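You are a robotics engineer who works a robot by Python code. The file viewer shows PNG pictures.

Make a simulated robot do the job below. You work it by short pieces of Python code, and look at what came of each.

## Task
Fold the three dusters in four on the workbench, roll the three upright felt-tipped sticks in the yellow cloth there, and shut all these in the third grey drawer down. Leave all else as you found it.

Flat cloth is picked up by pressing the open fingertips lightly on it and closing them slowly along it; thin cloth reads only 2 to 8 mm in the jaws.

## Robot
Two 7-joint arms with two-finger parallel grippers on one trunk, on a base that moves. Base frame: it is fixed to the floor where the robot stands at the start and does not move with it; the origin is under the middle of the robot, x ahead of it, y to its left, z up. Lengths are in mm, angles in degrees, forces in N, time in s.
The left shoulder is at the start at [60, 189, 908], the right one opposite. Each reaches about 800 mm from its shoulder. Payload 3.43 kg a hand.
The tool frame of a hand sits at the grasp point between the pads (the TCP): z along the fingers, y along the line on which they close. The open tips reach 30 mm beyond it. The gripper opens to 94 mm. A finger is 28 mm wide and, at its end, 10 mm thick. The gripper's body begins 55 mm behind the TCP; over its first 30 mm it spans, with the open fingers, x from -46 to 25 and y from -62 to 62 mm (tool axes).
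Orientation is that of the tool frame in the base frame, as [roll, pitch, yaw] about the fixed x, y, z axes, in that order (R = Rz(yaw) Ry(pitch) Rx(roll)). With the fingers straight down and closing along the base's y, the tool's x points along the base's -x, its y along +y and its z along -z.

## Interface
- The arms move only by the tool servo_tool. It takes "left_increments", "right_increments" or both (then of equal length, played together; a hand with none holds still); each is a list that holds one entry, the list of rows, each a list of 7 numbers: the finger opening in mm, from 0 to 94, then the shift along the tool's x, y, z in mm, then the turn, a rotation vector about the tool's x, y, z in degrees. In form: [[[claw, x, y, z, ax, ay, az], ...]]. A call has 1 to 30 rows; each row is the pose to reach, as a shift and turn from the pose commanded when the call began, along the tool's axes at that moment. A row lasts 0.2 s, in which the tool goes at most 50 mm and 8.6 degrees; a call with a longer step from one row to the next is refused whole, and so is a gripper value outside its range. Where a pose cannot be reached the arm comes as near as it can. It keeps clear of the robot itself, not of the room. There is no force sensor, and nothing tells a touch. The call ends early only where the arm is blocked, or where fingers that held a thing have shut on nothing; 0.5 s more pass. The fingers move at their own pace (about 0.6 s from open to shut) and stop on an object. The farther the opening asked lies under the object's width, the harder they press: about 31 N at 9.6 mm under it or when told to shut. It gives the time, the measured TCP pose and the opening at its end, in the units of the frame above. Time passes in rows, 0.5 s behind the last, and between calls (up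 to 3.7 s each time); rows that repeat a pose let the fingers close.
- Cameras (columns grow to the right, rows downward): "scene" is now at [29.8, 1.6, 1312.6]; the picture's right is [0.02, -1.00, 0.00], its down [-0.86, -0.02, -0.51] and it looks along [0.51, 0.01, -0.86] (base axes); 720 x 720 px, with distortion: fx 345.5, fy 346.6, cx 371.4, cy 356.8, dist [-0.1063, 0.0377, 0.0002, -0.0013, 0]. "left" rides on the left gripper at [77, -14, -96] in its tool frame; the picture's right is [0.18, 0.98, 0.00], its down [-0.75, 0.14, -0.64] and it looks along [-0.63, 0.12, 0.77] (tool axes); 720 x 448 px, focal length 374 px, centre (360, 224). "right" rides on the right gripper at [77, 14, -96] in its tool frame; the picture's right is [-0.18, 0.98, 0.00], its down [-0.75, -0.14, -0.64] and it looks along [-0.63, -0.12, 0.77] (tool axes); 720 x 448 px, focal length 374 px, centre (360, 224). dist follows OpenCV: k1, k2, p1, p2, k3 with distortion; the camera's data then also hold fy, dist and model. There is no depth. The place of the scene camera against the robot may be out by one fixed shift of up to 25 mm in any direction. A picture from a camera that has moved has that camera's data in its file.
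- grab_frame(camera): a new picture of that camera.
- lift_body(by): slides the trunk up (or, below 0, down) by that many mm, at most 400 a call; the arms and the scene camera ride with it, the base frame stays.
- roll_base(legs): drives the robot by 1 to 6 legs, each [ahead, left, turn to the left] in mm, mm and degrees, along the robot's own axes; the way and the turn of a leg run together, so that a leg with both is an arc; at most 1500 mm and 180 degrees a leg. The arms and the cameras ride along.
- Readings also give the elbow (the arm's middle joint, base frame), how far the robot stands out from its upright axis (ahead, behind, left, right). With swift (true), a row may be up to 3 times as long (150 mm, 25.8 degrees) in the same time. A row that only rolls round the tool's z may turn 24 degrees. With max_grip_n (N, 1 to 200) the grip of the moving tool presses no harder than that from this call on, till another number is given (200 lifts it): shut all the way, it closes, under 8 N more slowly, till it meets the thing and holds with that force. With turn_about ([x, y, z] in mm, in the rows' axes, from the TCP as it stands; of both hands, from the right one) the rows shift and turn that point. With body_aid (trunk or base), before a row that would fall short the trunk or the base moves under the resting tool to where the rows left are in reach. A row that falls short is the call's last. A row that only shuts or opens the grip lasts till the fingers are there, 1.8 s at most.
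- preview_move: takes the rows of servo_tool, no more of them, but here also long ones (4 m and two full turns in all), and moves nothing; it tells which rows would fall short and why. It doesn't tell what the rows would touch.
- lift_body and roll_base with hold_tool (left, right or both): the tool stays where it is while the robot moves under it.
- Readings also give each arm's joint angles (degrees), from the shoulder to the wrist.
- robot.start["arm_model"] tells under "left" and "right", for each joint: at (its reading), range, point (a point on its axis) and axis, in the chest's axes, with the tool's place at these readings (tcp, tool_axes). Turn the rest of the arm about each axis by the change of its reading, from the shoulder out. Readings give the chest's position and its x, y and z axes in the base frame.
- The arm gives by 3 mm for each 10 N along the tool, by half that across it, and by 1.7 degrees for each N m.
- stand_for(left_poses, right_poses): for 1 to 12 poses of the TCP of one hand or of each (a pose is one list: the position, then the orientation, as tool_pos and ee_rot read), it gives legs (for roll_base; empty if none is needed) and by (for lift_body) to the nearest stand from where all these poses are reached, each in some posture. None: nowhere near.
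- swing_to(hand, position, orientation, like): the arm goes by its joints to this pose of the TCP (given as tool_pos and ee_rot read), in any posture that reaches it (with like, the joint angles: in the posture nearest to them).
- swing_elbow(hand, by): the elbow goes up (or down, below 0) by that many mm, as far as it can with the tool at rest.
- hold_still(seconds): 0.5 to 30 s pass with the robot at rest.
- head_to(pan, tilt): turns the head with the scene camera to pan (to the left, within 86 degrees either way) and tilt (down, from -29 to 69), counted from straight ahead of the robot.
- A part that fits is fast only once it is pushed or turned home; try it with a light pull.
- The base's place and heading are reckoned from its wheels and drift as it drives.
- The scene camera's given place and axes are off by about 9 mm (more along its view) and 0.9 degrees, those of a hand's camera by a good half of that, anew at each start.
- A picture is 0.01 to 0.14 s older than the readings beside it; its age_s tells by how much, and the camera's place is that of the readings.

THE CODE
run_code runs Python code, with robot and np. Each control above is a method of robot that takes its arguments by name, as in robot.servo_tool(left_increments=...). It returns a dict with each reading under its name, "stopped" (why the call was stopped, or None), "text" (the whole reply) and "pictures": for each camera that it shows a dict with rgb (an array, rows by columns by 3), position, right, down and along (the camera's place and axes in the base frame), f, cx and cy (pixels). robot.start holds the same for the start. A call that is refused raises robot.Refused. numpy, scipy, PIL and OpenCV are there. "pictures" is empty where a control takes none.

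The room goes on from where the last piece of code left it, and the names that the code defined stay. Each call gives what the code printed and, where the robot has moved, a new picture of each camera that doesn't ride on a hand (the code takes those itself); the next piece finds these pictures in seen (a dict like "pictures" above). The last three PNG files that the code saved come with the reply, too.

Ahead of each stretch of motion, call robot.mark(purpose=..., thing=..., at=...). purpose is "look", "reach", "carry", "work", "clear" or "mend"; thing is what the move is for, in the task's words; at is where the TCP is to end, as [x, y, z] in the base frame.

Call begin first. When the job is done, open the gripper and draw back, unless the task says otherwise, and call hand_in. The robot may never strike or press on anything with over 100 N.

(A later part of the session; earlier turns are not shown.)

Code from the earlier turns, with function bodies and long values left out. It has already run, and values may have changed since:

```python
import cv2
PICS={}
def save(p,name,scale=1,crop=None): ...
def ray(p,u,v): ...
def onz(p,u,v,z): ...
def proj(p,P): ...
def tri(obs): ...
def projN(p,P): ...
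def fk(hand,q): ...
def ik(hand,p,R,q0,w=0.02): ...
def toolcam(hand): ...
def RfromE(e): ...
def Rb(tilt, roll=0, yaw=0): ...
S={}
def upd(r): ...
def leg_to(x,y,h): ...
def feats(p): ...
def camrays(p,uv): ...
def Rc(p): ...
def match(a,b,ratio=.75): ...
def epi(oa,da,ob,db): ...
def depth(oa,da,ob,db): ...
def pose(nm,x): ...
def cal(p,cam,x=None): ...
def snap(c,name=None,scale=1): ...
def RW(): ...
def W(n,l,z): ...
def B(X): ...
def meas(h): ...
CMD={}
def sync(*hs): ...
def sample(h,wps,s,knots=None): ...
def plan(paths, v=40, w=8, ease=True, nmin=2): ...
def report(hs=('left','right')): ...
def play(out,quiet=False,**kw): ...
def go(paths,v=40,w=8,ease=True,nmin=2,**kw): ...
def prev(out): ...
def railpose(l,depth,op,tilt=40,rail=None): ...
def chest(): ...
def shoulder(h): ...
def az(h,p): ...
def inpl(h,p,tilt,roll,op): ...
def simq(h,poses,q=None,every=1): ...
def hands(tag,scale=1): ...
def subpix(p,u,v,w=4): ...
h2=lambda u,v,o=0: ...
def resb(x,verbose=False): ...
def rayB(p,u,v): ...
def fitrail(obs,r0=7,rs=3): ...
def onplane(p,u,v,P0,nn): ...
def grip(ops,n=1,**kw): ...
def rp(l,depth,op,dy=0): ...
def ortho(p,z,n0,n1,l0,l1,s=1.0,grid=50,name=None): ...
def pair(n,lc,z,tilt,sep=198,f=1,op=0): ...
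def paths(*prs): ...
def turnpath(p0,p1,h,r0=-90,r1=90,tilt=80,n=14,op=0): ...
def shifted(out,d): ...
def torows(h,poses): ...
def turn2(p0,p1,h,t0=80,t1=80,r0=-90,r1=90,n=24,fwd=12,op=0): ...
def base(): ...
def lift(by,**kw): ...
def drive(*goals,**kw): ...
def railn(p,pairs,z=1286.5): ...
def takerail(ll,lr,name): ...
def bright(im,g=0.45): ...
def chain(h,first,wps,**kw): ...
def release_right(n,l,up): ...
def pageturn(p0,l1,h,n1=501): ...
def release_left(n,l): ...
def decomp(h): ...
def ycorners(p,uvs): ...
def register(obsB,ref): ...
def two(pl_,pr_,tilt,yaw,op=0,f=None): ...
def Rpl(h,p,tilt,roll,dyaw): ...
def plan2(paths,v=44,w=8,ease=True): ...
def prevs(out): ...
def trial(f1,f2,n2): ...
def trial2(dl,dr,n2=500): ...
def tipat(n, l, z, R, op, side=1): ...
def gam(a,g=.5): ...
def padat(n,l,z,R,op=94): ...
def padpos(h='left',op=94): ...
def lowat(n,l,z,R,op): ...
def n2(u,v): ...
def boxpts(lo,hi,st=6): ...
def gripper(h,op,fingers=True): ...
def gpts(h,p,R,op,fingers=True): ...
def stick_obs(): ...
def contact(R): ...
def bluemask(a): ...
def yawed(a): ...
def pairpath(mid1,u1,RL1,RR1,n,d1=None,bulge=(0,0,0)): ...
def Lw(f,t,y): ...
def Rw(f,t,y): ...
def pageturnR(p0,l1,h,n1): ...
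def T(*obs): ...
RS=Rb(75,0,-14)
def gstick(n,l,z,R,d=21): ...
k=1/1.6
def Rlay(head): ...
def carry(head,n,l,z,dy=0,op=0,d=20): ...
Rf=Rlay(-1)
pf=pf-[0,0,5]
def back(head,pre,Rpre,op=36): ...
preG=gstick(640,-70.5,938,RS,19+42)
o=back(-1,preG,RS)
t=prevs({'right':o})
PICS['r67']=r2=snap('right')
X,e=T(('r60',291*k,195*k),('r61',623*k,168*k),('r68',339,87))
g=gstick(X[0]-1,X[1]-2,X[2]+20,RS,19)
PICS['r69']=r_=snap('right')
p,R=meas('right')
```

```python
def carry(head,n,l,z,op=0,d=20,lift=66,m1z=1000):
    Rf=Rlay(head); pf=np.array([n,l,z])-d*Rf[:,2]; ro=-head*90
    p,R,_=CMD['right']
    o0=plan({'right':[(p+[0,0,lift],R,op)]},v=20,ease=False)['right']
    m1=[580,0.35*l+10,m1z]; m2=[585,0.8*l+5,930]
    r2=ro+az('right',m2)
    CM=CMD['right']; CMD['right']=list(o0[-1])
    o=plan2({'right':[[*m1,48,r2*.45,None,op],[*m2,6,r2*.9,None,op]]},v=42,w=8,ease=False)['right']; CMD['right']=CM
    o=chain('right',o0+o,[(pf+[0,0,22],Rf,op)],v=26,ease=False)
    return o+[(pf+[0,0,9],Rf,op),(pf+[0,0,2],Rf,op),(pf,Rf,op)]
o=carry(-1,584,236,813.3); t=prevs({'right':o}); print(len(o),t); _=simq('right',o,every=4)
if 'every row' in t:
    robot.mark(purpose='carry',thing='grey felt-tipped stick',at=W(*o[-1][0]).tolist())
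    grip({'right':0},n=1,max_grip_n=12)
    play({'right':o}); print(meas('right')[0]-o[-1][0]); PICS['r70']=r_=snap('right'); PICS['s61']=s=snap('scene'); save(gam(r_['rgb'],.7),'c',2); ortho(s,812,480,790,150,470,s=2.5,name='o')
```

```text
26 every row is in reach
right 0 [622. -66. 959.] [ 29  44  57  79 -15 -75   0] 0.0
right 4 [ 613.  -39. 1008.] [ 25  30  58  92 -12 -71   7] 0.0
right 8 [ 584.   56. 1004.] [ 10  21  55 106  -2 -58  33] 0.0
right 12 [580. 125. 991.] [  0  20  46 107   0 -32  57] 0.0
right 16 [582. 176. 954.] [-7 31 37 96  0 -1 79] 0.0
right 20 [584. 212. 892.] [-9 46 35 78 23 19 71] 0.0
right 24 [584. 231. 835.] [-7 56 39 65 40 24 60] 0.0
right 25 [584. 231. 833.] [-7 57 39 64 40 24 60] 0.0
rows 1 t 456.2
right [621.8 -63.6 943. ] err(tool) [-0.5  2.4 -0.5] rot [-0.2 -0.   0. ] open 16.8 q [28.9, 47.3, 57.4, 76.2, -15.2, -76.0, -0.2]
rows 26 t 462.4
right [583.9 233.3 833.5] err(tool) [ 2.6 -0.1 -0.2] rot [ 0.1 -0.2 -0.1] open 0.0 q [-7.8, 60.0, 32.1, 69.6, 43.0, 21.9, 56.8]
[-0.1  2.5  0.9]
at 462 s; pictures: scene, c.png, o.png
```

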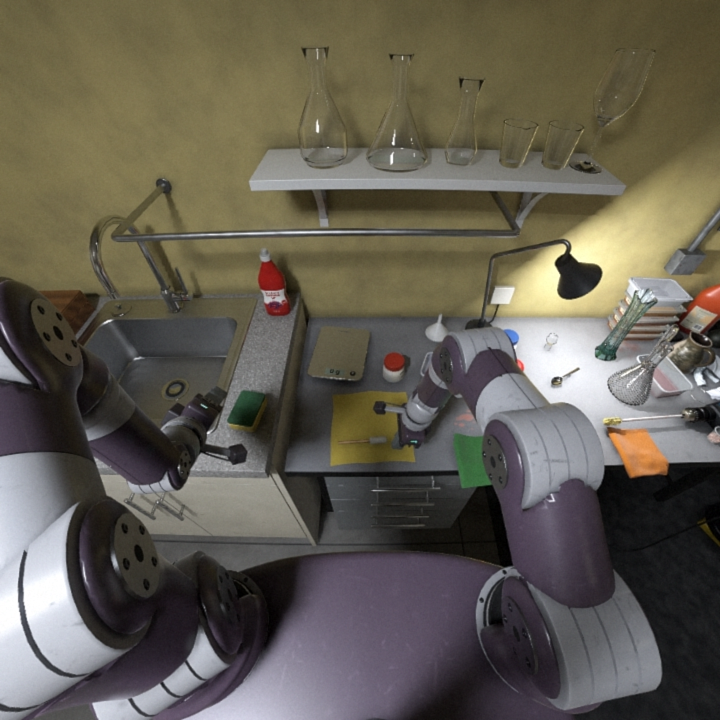

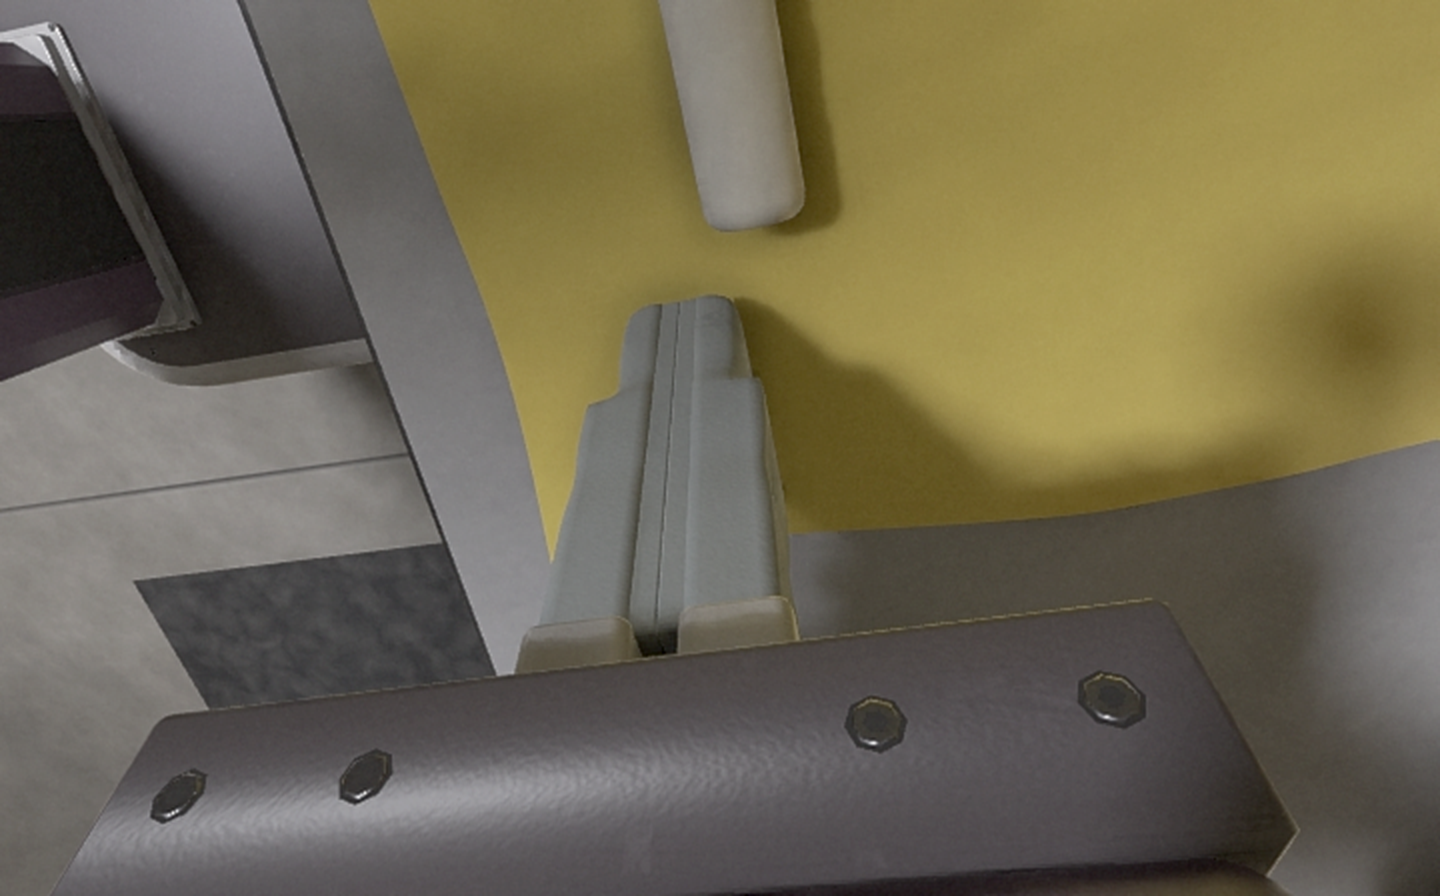

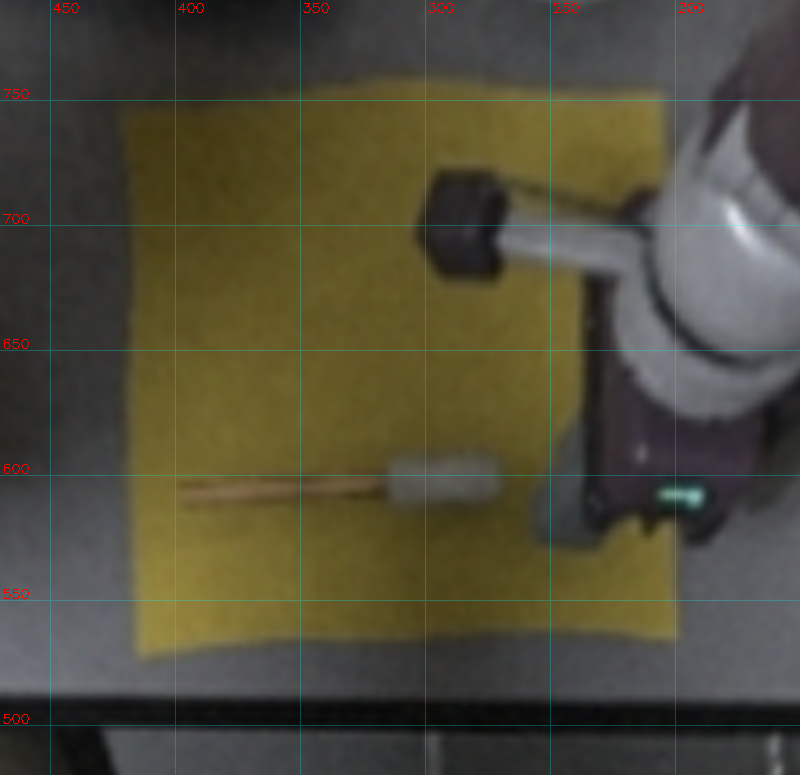

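```python
s=snap('scene'); save(gam(s['rgb'],.6),'c',4,(400,320,700,600)); PICS['l71']=c=snap('left'); save(gam(c['rgb'],.6),'c2',1.5); print(S['stopped'], S['right_elbow'])
```

```text
None [494.1, 5.0, 1279.0]
at 462 s; pictures: c.png, c2.png
```

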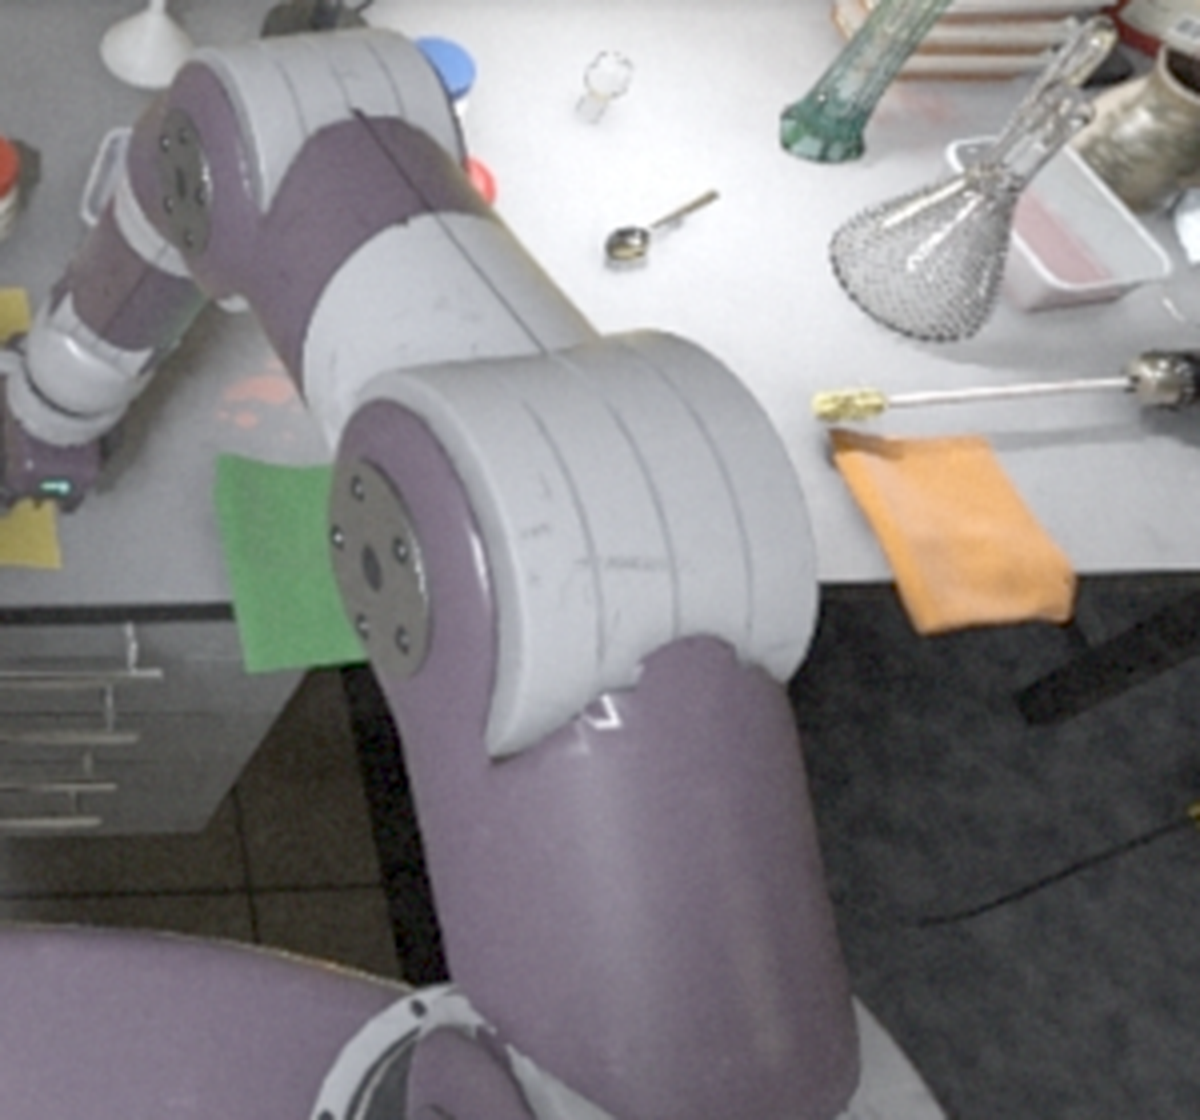

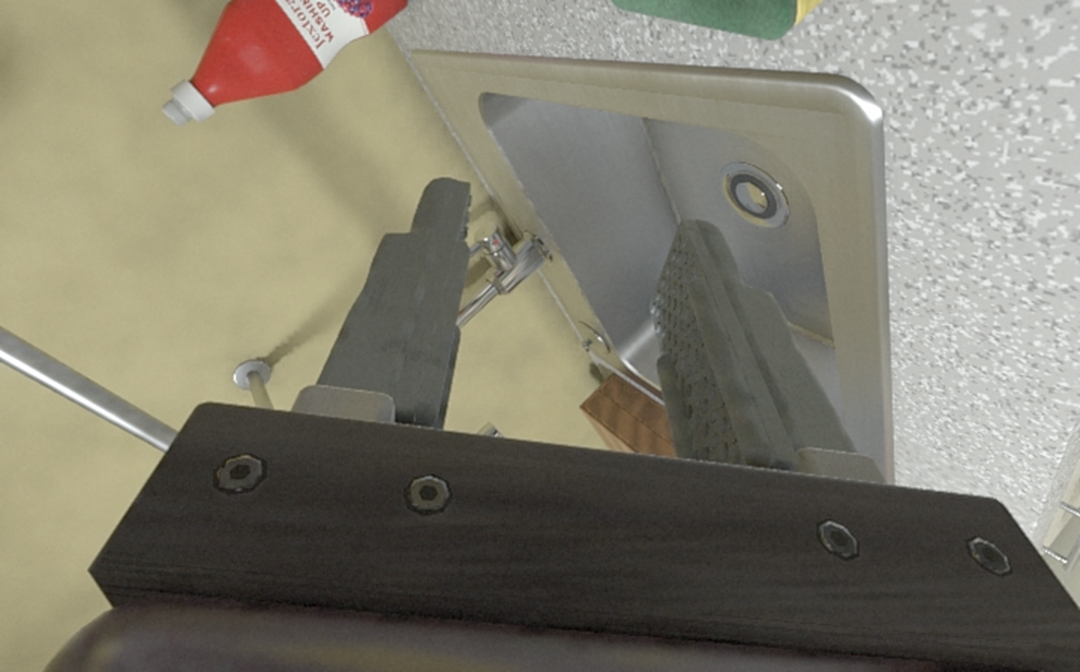

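```python
preX=np.array([530,-50,985.])
o=back(-1,preX,RS); t=prevs({'right':o}); print(len(o),t)
if 'every row' in t:
    robot.mark(purpose='mend',thing='grey felt-tipped stick: find it',at=W(*preX).tolist())
    play({'right':o[:12]}); PICS['r72']=snap('right'); PICS['s62']=s=snap('scene'); save(gam(s['rgb'],.6),'c',4,(400,320,700,600)); save(gam(PICS['r72']['rgb'],.7),'c2',1.5)
```

```text
21 every row is in reach
rows 12 t 465.4
right [568.3  97.1 984.6] err(tool) [ 1.5  2.  -0.5] rot [0.1 0.2 0.2] open 36.0 q [3.8, 26.7, 42.5, 113.8, 0.5, -46.7, 49.7]
at 465 s; pictures: scene, c.png, c2.png
```

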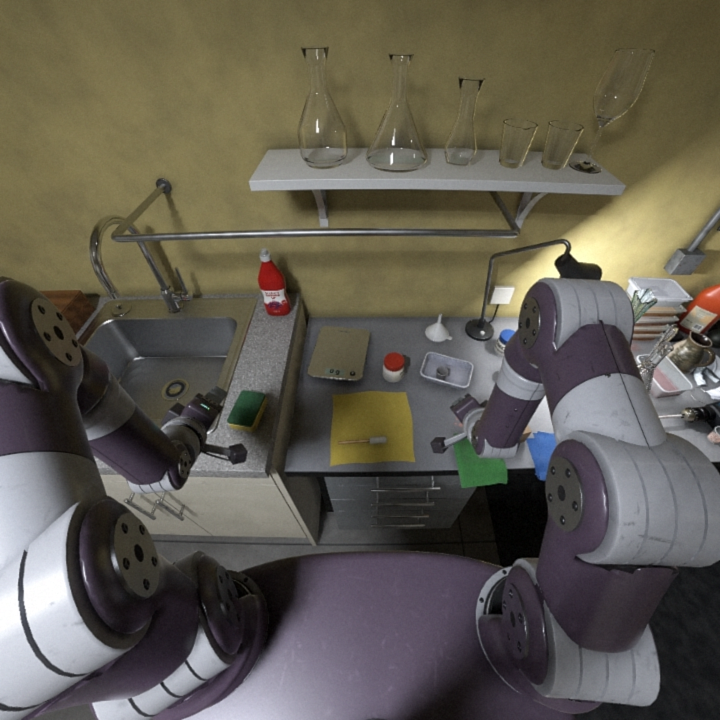

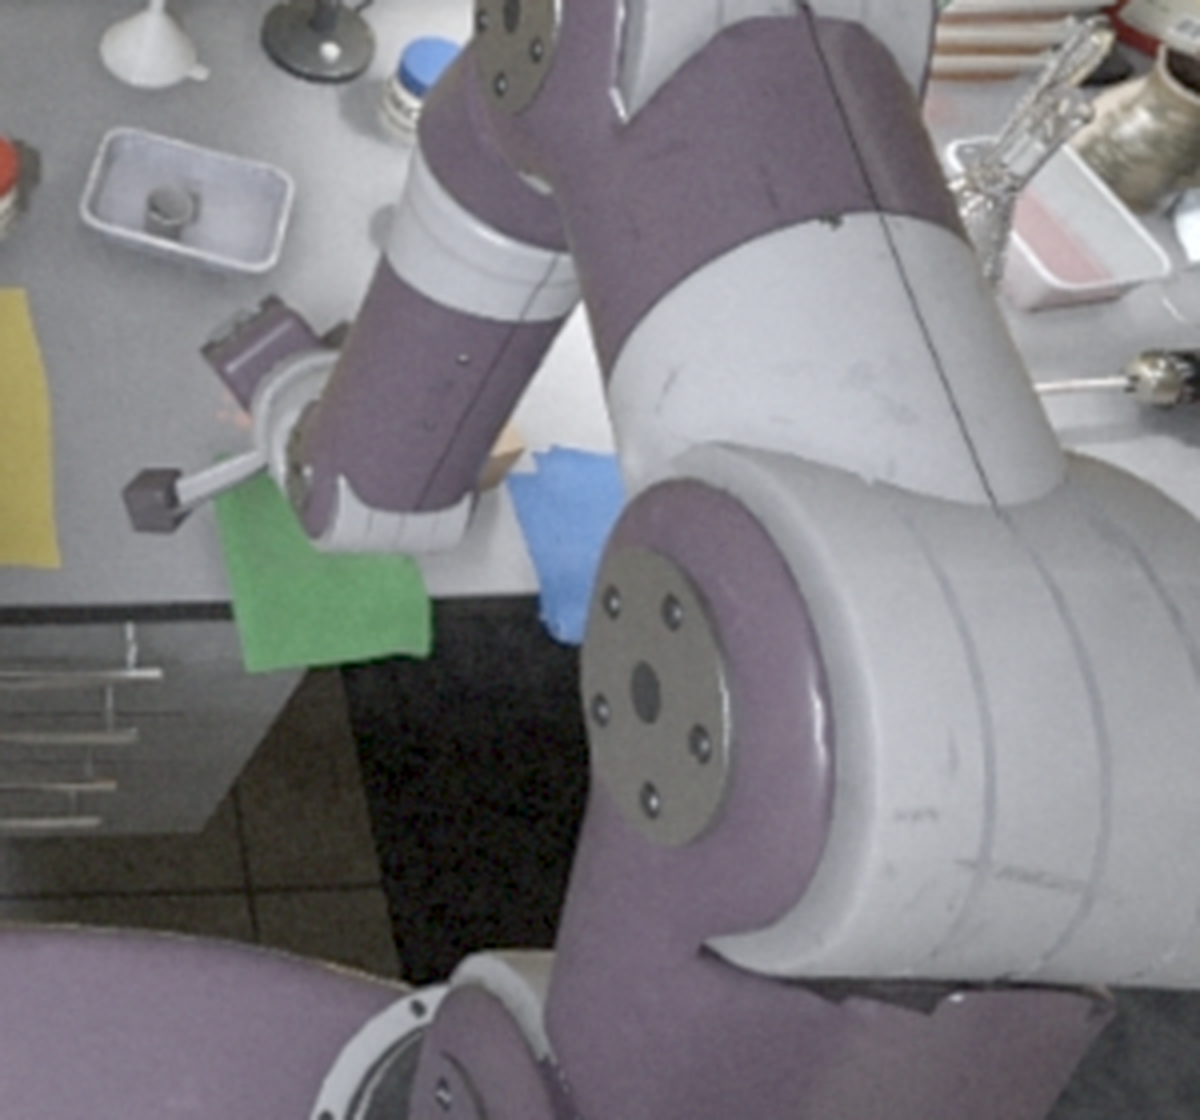

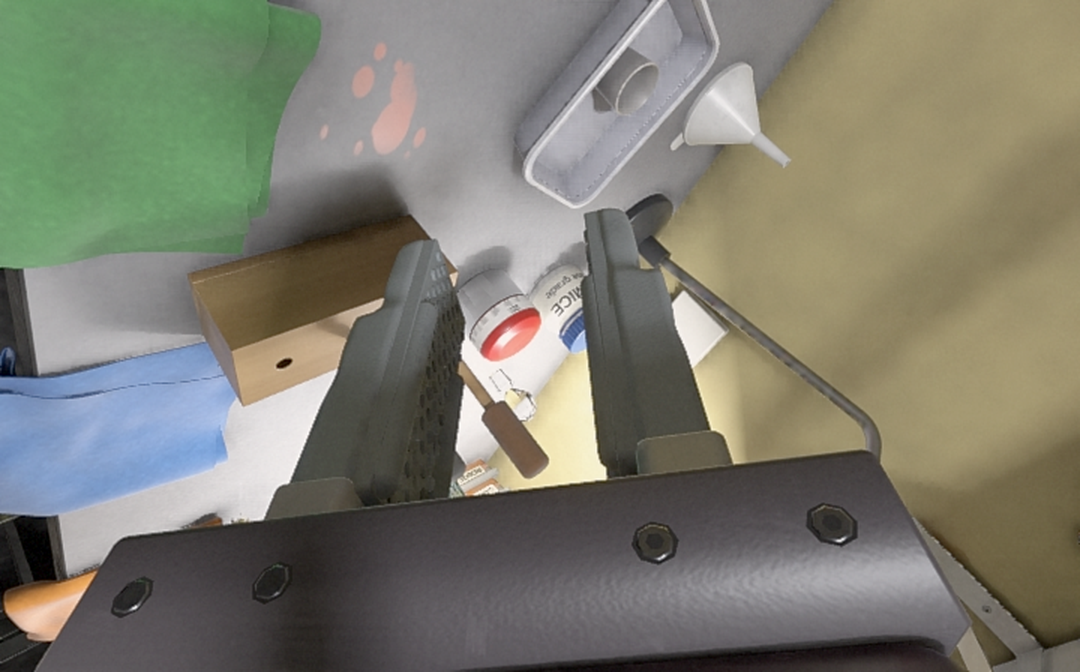

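```python
o=plan({'right':[([565,10,975],Rb(65,20,-8),36),(preG+[-10,3,3],RS,36)]},v=40); t=prevs(o); print(t)
robot.mark(purpose='mend',thing='grey felt-tipped stick',at=W(*preG).tolist())
play(o); PICS['r73']=r_=snap('right'); PICS['s63']=s=snap('scene'); save(gam(r_['rgb'],.7),'c2',2)
save(np.hstack([cv2.resize(PICS[k_]['rgb'][350:470,470:570],None,fx=6,fy=6,interpolation=cv2.INTER_CUBIC) for k_ in ('s60','s63')]),'c')
print(proj(r_,W(640.4,-68.5,917.5))*2,proj(r_,W(681.4,-58.9,939.4))*2)
```

```text
every row is in reach
rows 9 t 467.9
right [573.4 -51.6 957.8] err(tool) [-1.   1.7 -0.1] rot [ 0.   0.3 -0. ] open 36.0 q [31.9, 46.0, 55.3, 90.0, -17.7, -85.4, -3.5]
[678.1 159.5] [771.2 216.2]
at 468 s; pictures: scene, c2.png, c.png
```

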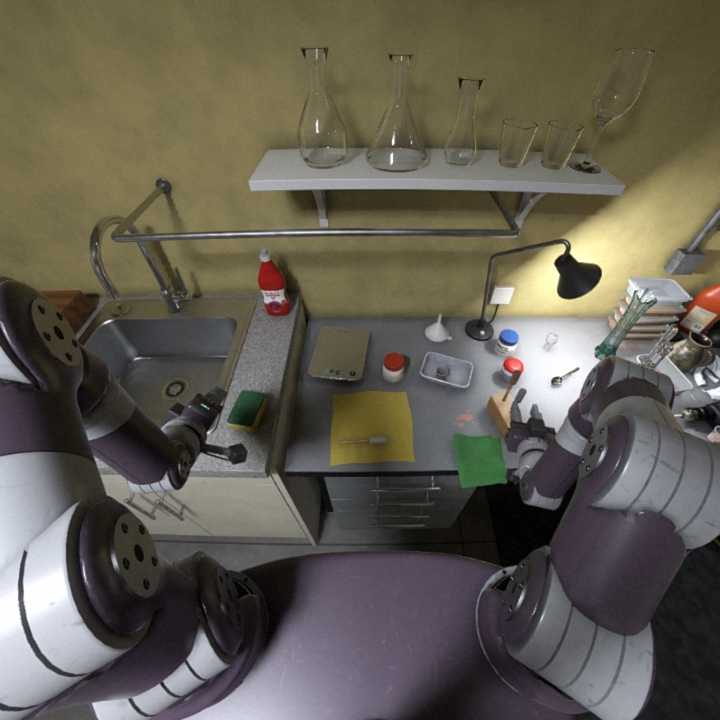

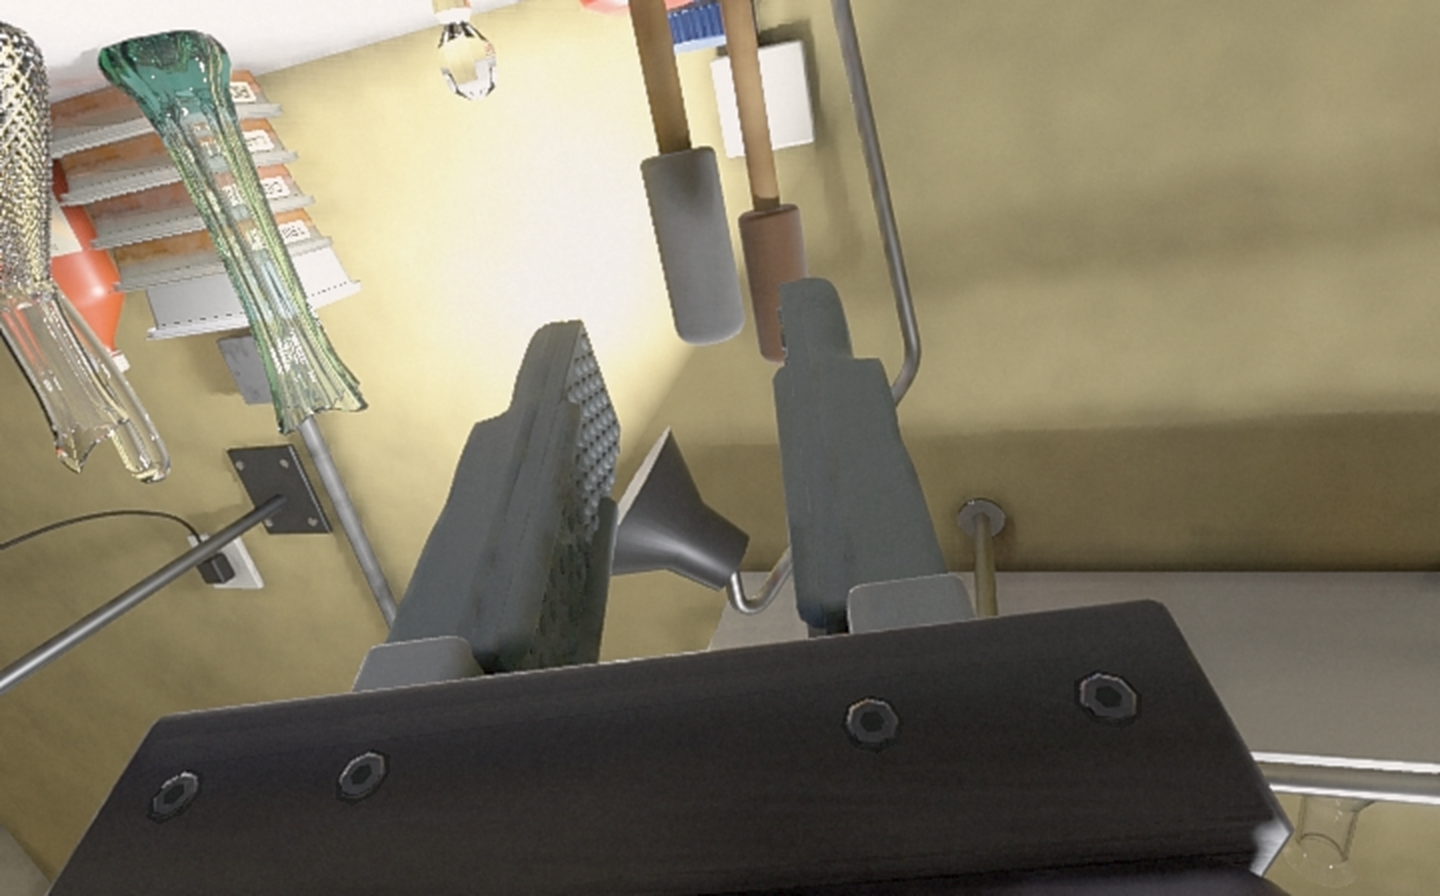

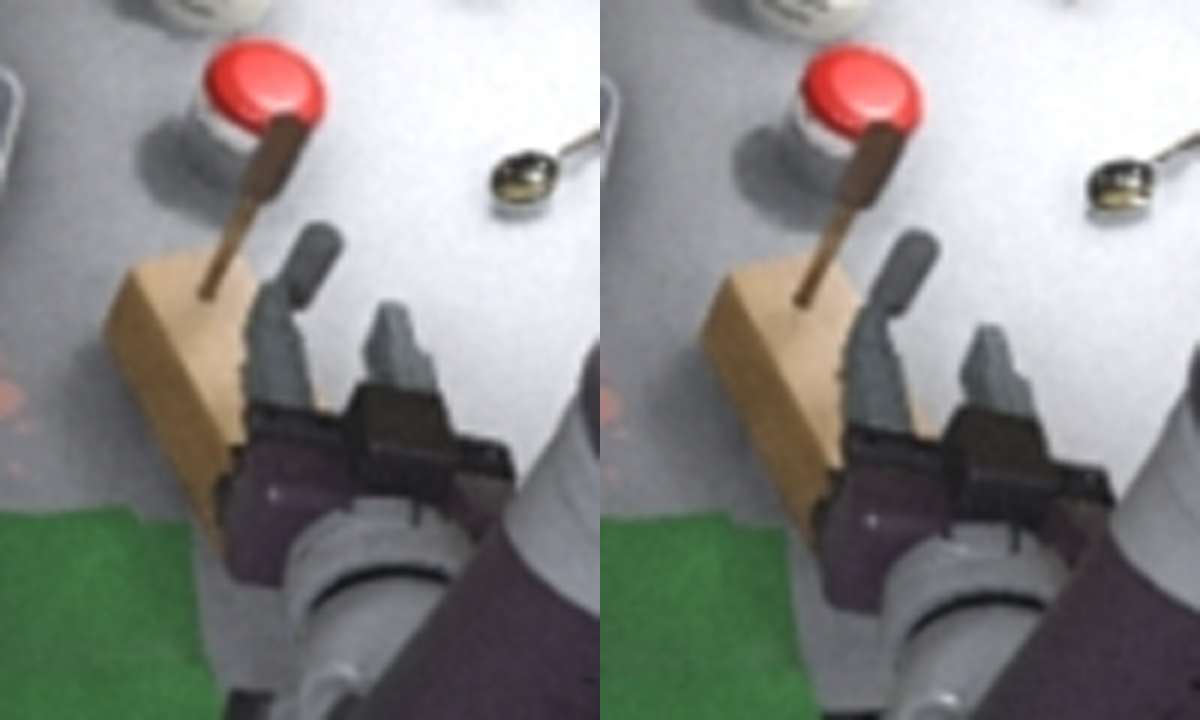

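```python
g=gstick(639.4,-70.5,937.5,RS,15)
robot.mark(purpose='mend',thing='grey felt-tipped stick',at=W(*g).tolist())
go({'right':[(g,RS,32)]},v=20)
grip({'right':0},n=1,max_grip_n=15); PICS['r74']=snap('right')
robot.mark(purpose='carry',thing='grey felt-tipped stick',at=W(*(g+[0,0,66])).tolist())
go({'right':[(g+[0,0,66],RS,0)]},v=14); PICS['r75']=snap('right')
save(np.hstack([gam(PICS[k_]['rgb'],.7)[:300,200:520] for k_ in ('r74','r75')]),'c',2.2)
```

```text
rows 5 t 469.4
right [625.5 -65.4 942.4] err(tool) [-0.9  1.5 -0.5] rot [-0.1 -0.1  0.1] open 32.8 q [28.8, 52.8, 49.6, 80.4, -15.1, -77.9, -0.7]
rows 1 t 471.1
right [625.5 -64.7 942.5] err(tool) [-1.   2.2 -0.7] rot [-0.1  0.1  0. ] open 16.8 q [28.7, 52.7, 49.6, 80.5, -15.0, -77.7, -0.7]
rows 7 t 472.9
right [ 625.8  -64.9 1008.1] err(tool) [-0.7  2.2 -0.2] rot [-0.1  0.1  0.1] open 16.8 q [28.7, 38.9, 49.6, 91.1, -15.2, -74.6, 0.2]
at 473 s; pictures: scene, c.png
```

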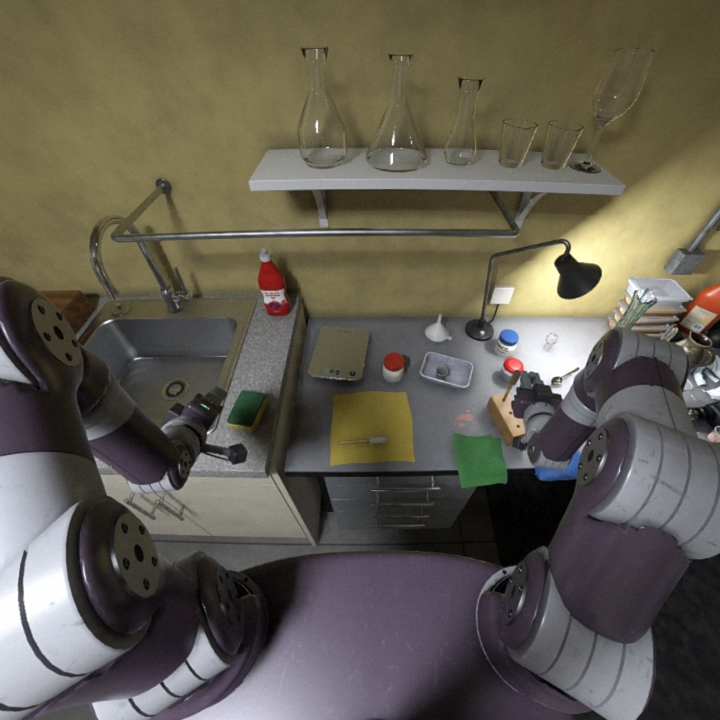

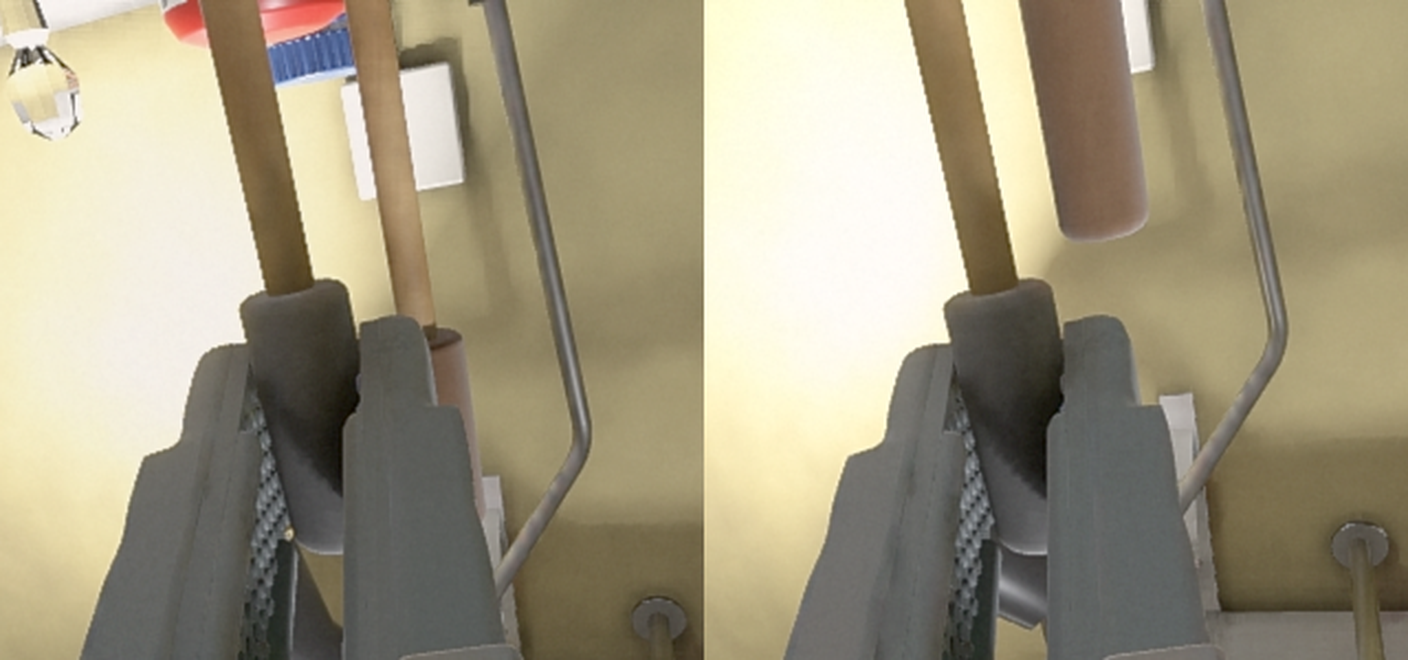

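```python
def carry(head,n,l,z,op=0,d=20,m1z=1000):
    Rf=Rlay(head); pf=np.array([n,l,z])-d*Rf[:,2]; ro=-head*90
    m1=[580,0.35*l+10,m1z]; m2=[585,0.8*l+5,930]
    r2=ro+az('right',m2)
    o=plan2({'right':[[*m1,48,r2*.45,None,op],[*m2,6,r2*.9,None,op]]},v=42,w=8)['right']
    o=chain('right',o,[(pf+[0,0,22],Rf,op)],v=26,ease=False)
    return o+[(pf+[0,0,9],Rf,op),(pf+[0,0,2],Rf,op),(pf,Rf,op)]
s=snap('scene'); save(s,'c2',8,(480,360,570,450))
o=carry(-1,584,236,813.3); t=prevs({'right':o}); print(len(o),t)
if 'every row' in t:
    robot.mark(purpose='carry',thing='grey felt-tipped stick',at=W(*o[-1][0]).tolist())
    play({'right':o}); print(meas('right')[0]-o[-1][0]); PICS['r76']=r_=snap('right'); PICS['s64']=s=snap('scene'); save(gam(r_['rgb'],.7),'c',2); ortho(s,812,480,790,150,470,s=2.5,name='o')
```

```text
24 every row is in reach
rows 24 t 478.7
right [584.2 233.4 833.2] err(tool) [2.6 0.2 0.1] rot [-0.  -0.3  0. ] open 16.8 q [-7.9, 62.4, 28.4, 72.0, 44.9, 20.9, 54.9]
[0.2 2.6 0.6]
at 479 s; pictures: scene, c2.png, c.png, o.png
```

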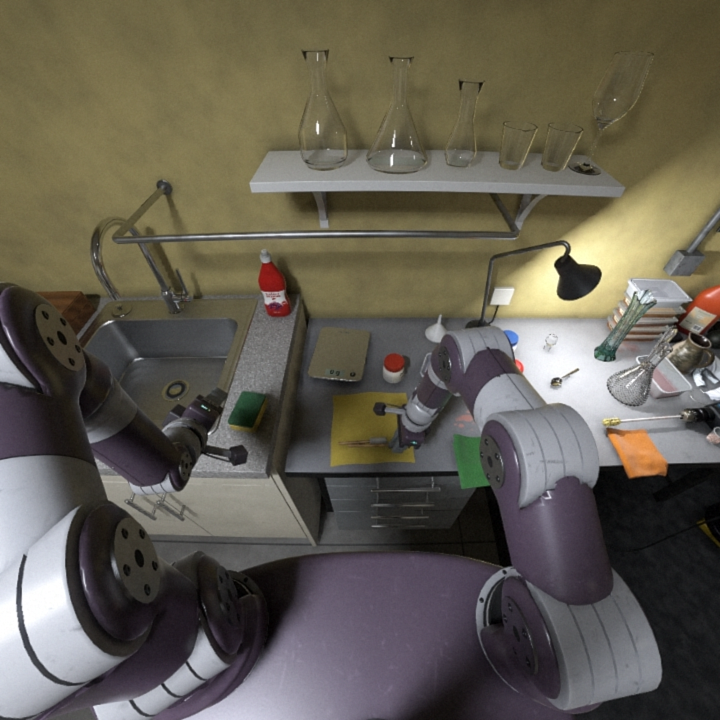

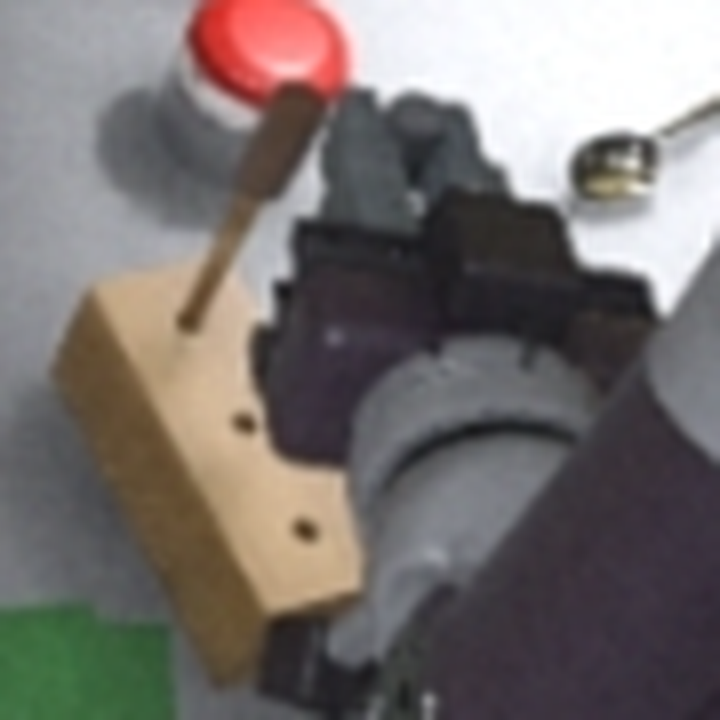

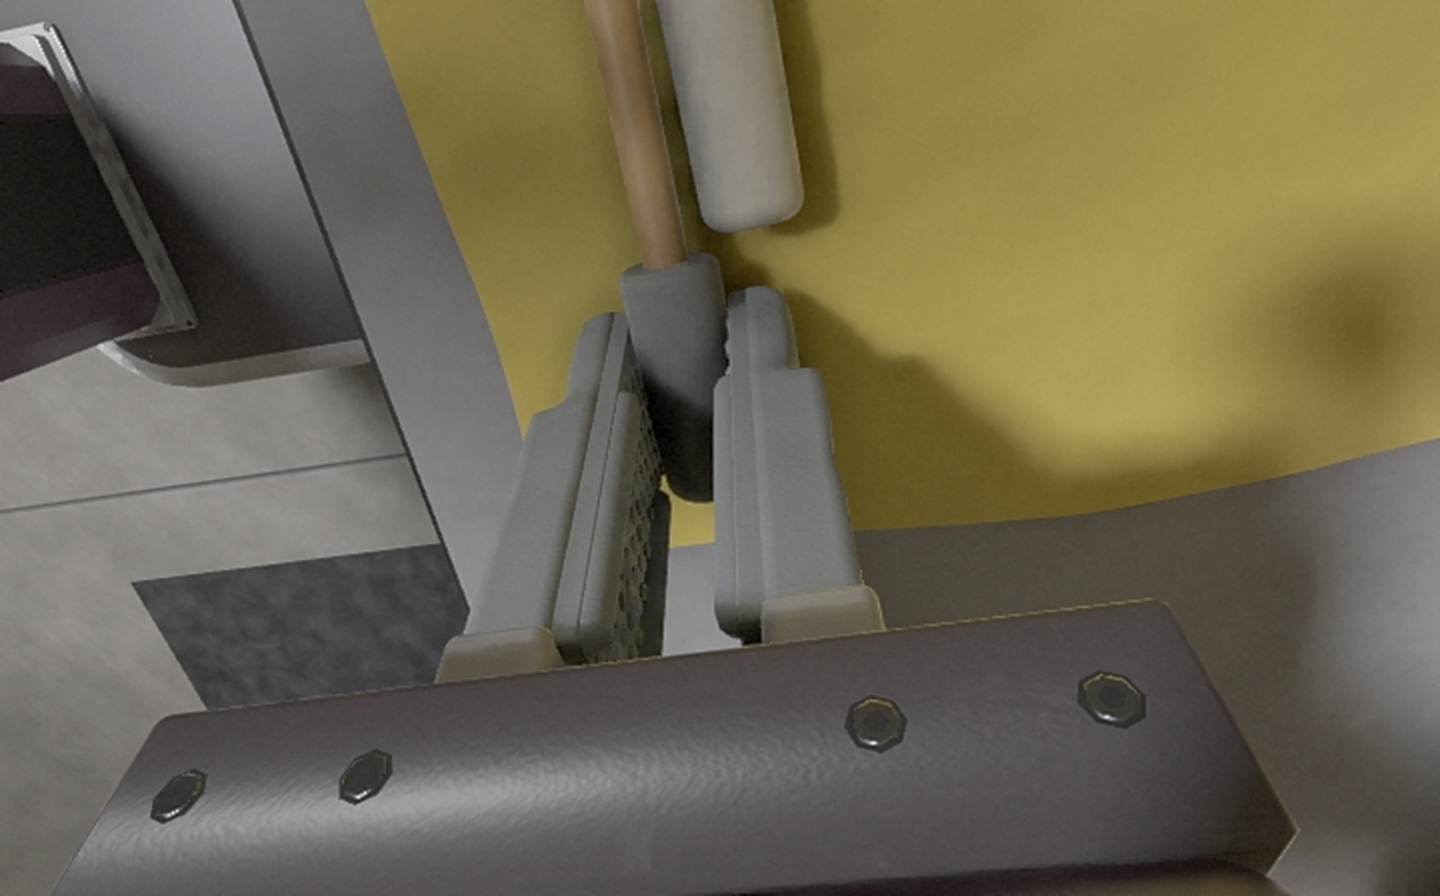

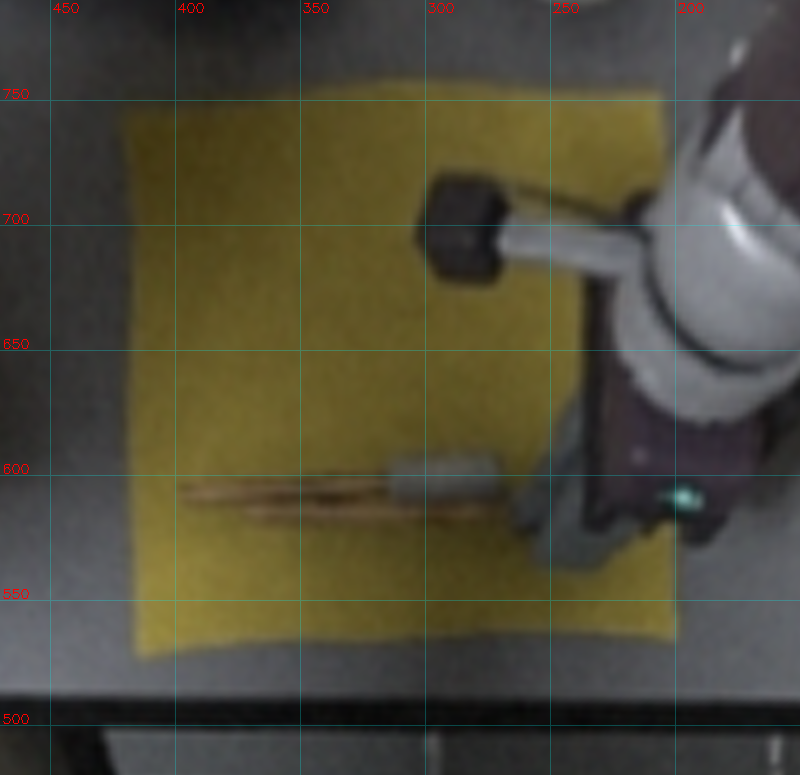

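```python
preB=gstick(680,-61,959.5,RS,15+45)
o=back(-1,preB,RS,op=34); t=prevs({'right':o}); print(len(o),t)
robot.mark(purpose='clear',thing='grey felt-tipped stick',at=W(*o[0][0]).tolist())
grip({'right':25},n=1)
if 'every row' in t:
    robot.mark(purpose='reach',thing='brown felt-tipped stick',at=W(*preB).tolist())
    play({'right':o}); PICS['r77']=r_=snap('right'); PICS['s65']=s=snap('scene'); save(gam(r_['rgb'],.7),'c2',2); ortho(s,812,480,790,150,470,s=2.5,name='o')
```

```text
20 every row is in reach
rows 1 t 479.5
right [584.1 232.6 833.5] err(tool) [ 2.   0.1 -0.4] rot [0.2 0.  0. ] open 24.0 q [-7.6, 62.4, 28.4, 71.8, 45.1, 21.4, 54.6]
rows 20 t 484.7
right [623.4 -45.7 975.7] err(tool) [-0.5  1.2 -0.9] rot [-0.1 -0.1 -0.2] open 32.8 q [25.6, 48.7, 45.7, 90.9, -11.7, -80.4, -1.3]
at 485 s; pictures: scene, c2.png, o.png
```

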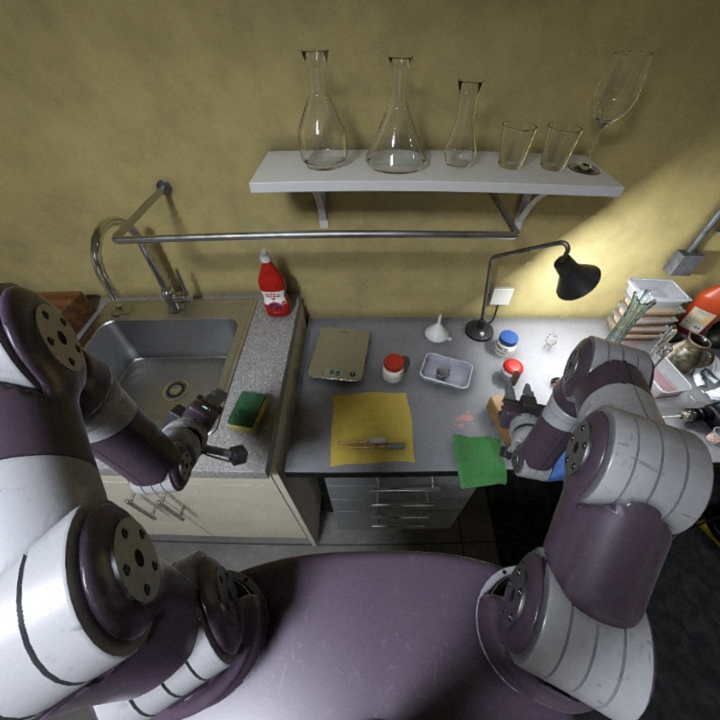

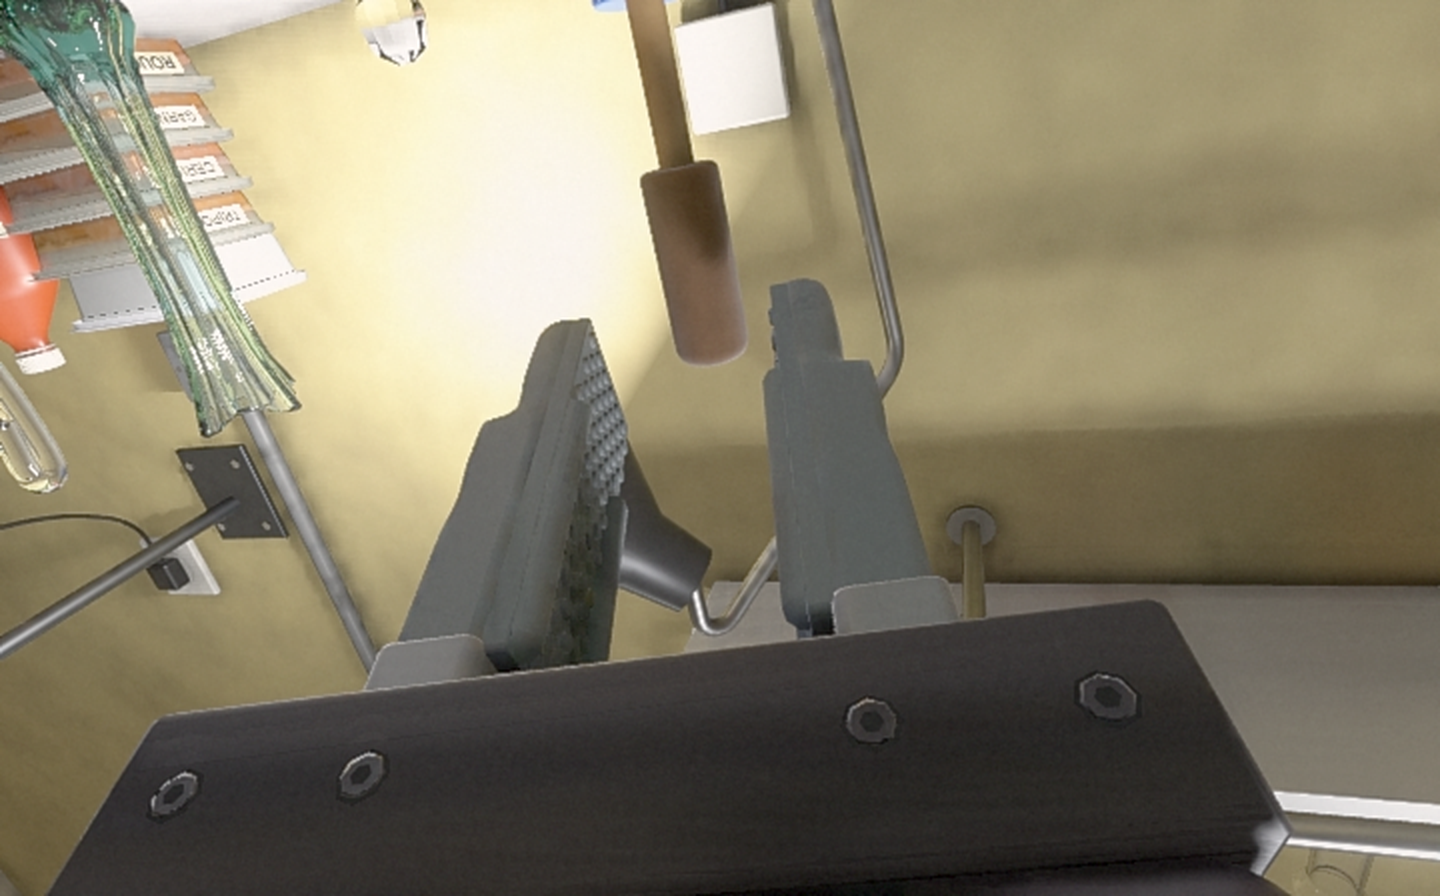

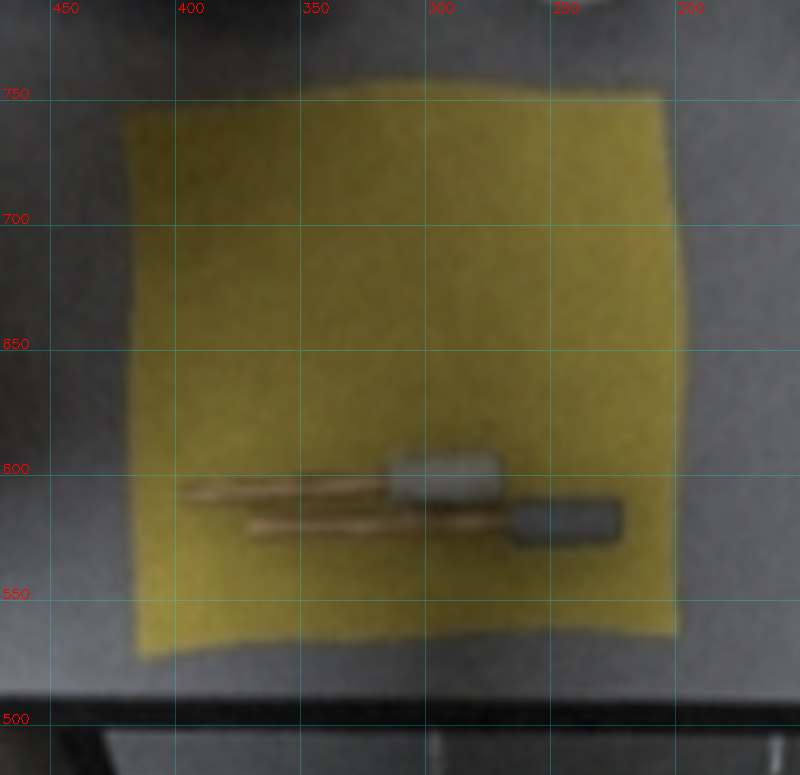

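```python
X,e=T(('r60',371*k,213*k),('r61',671*k,197*k),('r77',339,86)); print(X,e)
g=gstick(X[0]-1,X[1]-2,X[2]+20,RS,15)
robot.mark(purpose='reach',thing='brown felt-tipped stick',at=W(*g).tolist())
go({'right':[(g,RS,32)]},v=20)
grip({'right':0},n=1,max_grip_n=15); PICS['r78']=snap('right')
robot.mark(purpose='carry',thing='brown felt-tipped stick',at=W(*(g+[0,0,68])).tolist())
go({'right':[(g+[0,0,68],RS,0)]},v=14); PICS['r79']=snap('right')
save(np.hstack([gam(PICS[k_]['rgb'],.7)[:300,200:520] for k_ in ('r78','r79')]),'c',2.2)
o=carry(1,621,363,813.3,m1z=1010); t=prevs({'right':o}); print(len(o),t); _=simq('right',o,every=3)
```

```text
[680.4 -58.8 938.7] 2.1
rows 5 t 486.7
right [665.9 -55.2 963.7] err(tool) [-1.1  2.2 -0.3] rot [-0.1 -0.1 -0.2] open 32.8 q [23.8, 54.4, 41.1, 82.8, -10.3, -73.5, 0.2]
rows 1 t 487.8
right [665.8 -55.  963.6] err(tool) [-1.   2.4 -0.4] rot [-0.1  0.1 -0.2] open 16.8 q [23.8, 54.3, 41.0, 82.9, -10.3, -73.3, 0.2]
rows 7 t 489.6
right [ 665.7  -55.1 1032.4] err(tool) [-1.7  2.2 -0.7] rot [-0.1  0.1 -0.2] open 16.8 q [23.8, 40.8, 40.8, 92.8, -10.5, -69.4, 0.9]
24 every row is in reach
right 0 [ 657.  -43. 1030.] [ 23  40  42  95 -10 -69  -1] 0.0
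right 3 [ 607.   49. 1024.] [ 11  30  45 109  -3 -65 -16] 0.0
right 6 [ 580.  133. 1011.] [ -1  26  41 115   0 -51 -30] 0.0
right 9 [580. 202. 990.] [-11  29  34 111   0 -28 -42] 0.0
right 12 [582. 261. 959.] [-19  39  26  99  -1  -2 -52] 0.0
right 15 [585. 295. 930.] [-23  50  20  86   0  18 -61] 0.0
right 18 [607. 339. 885.] [-30  69  12  65 -13  37 -47] 0.0
right 21 [621. 368. 842.] [-34  95  -7  47 -15  55 -47] 0.1
right 23 [621. 368. 833.] [-34  99 -12  48 -15  55 -47] 0.5
at 490 s; pictures: scene, c.png
```

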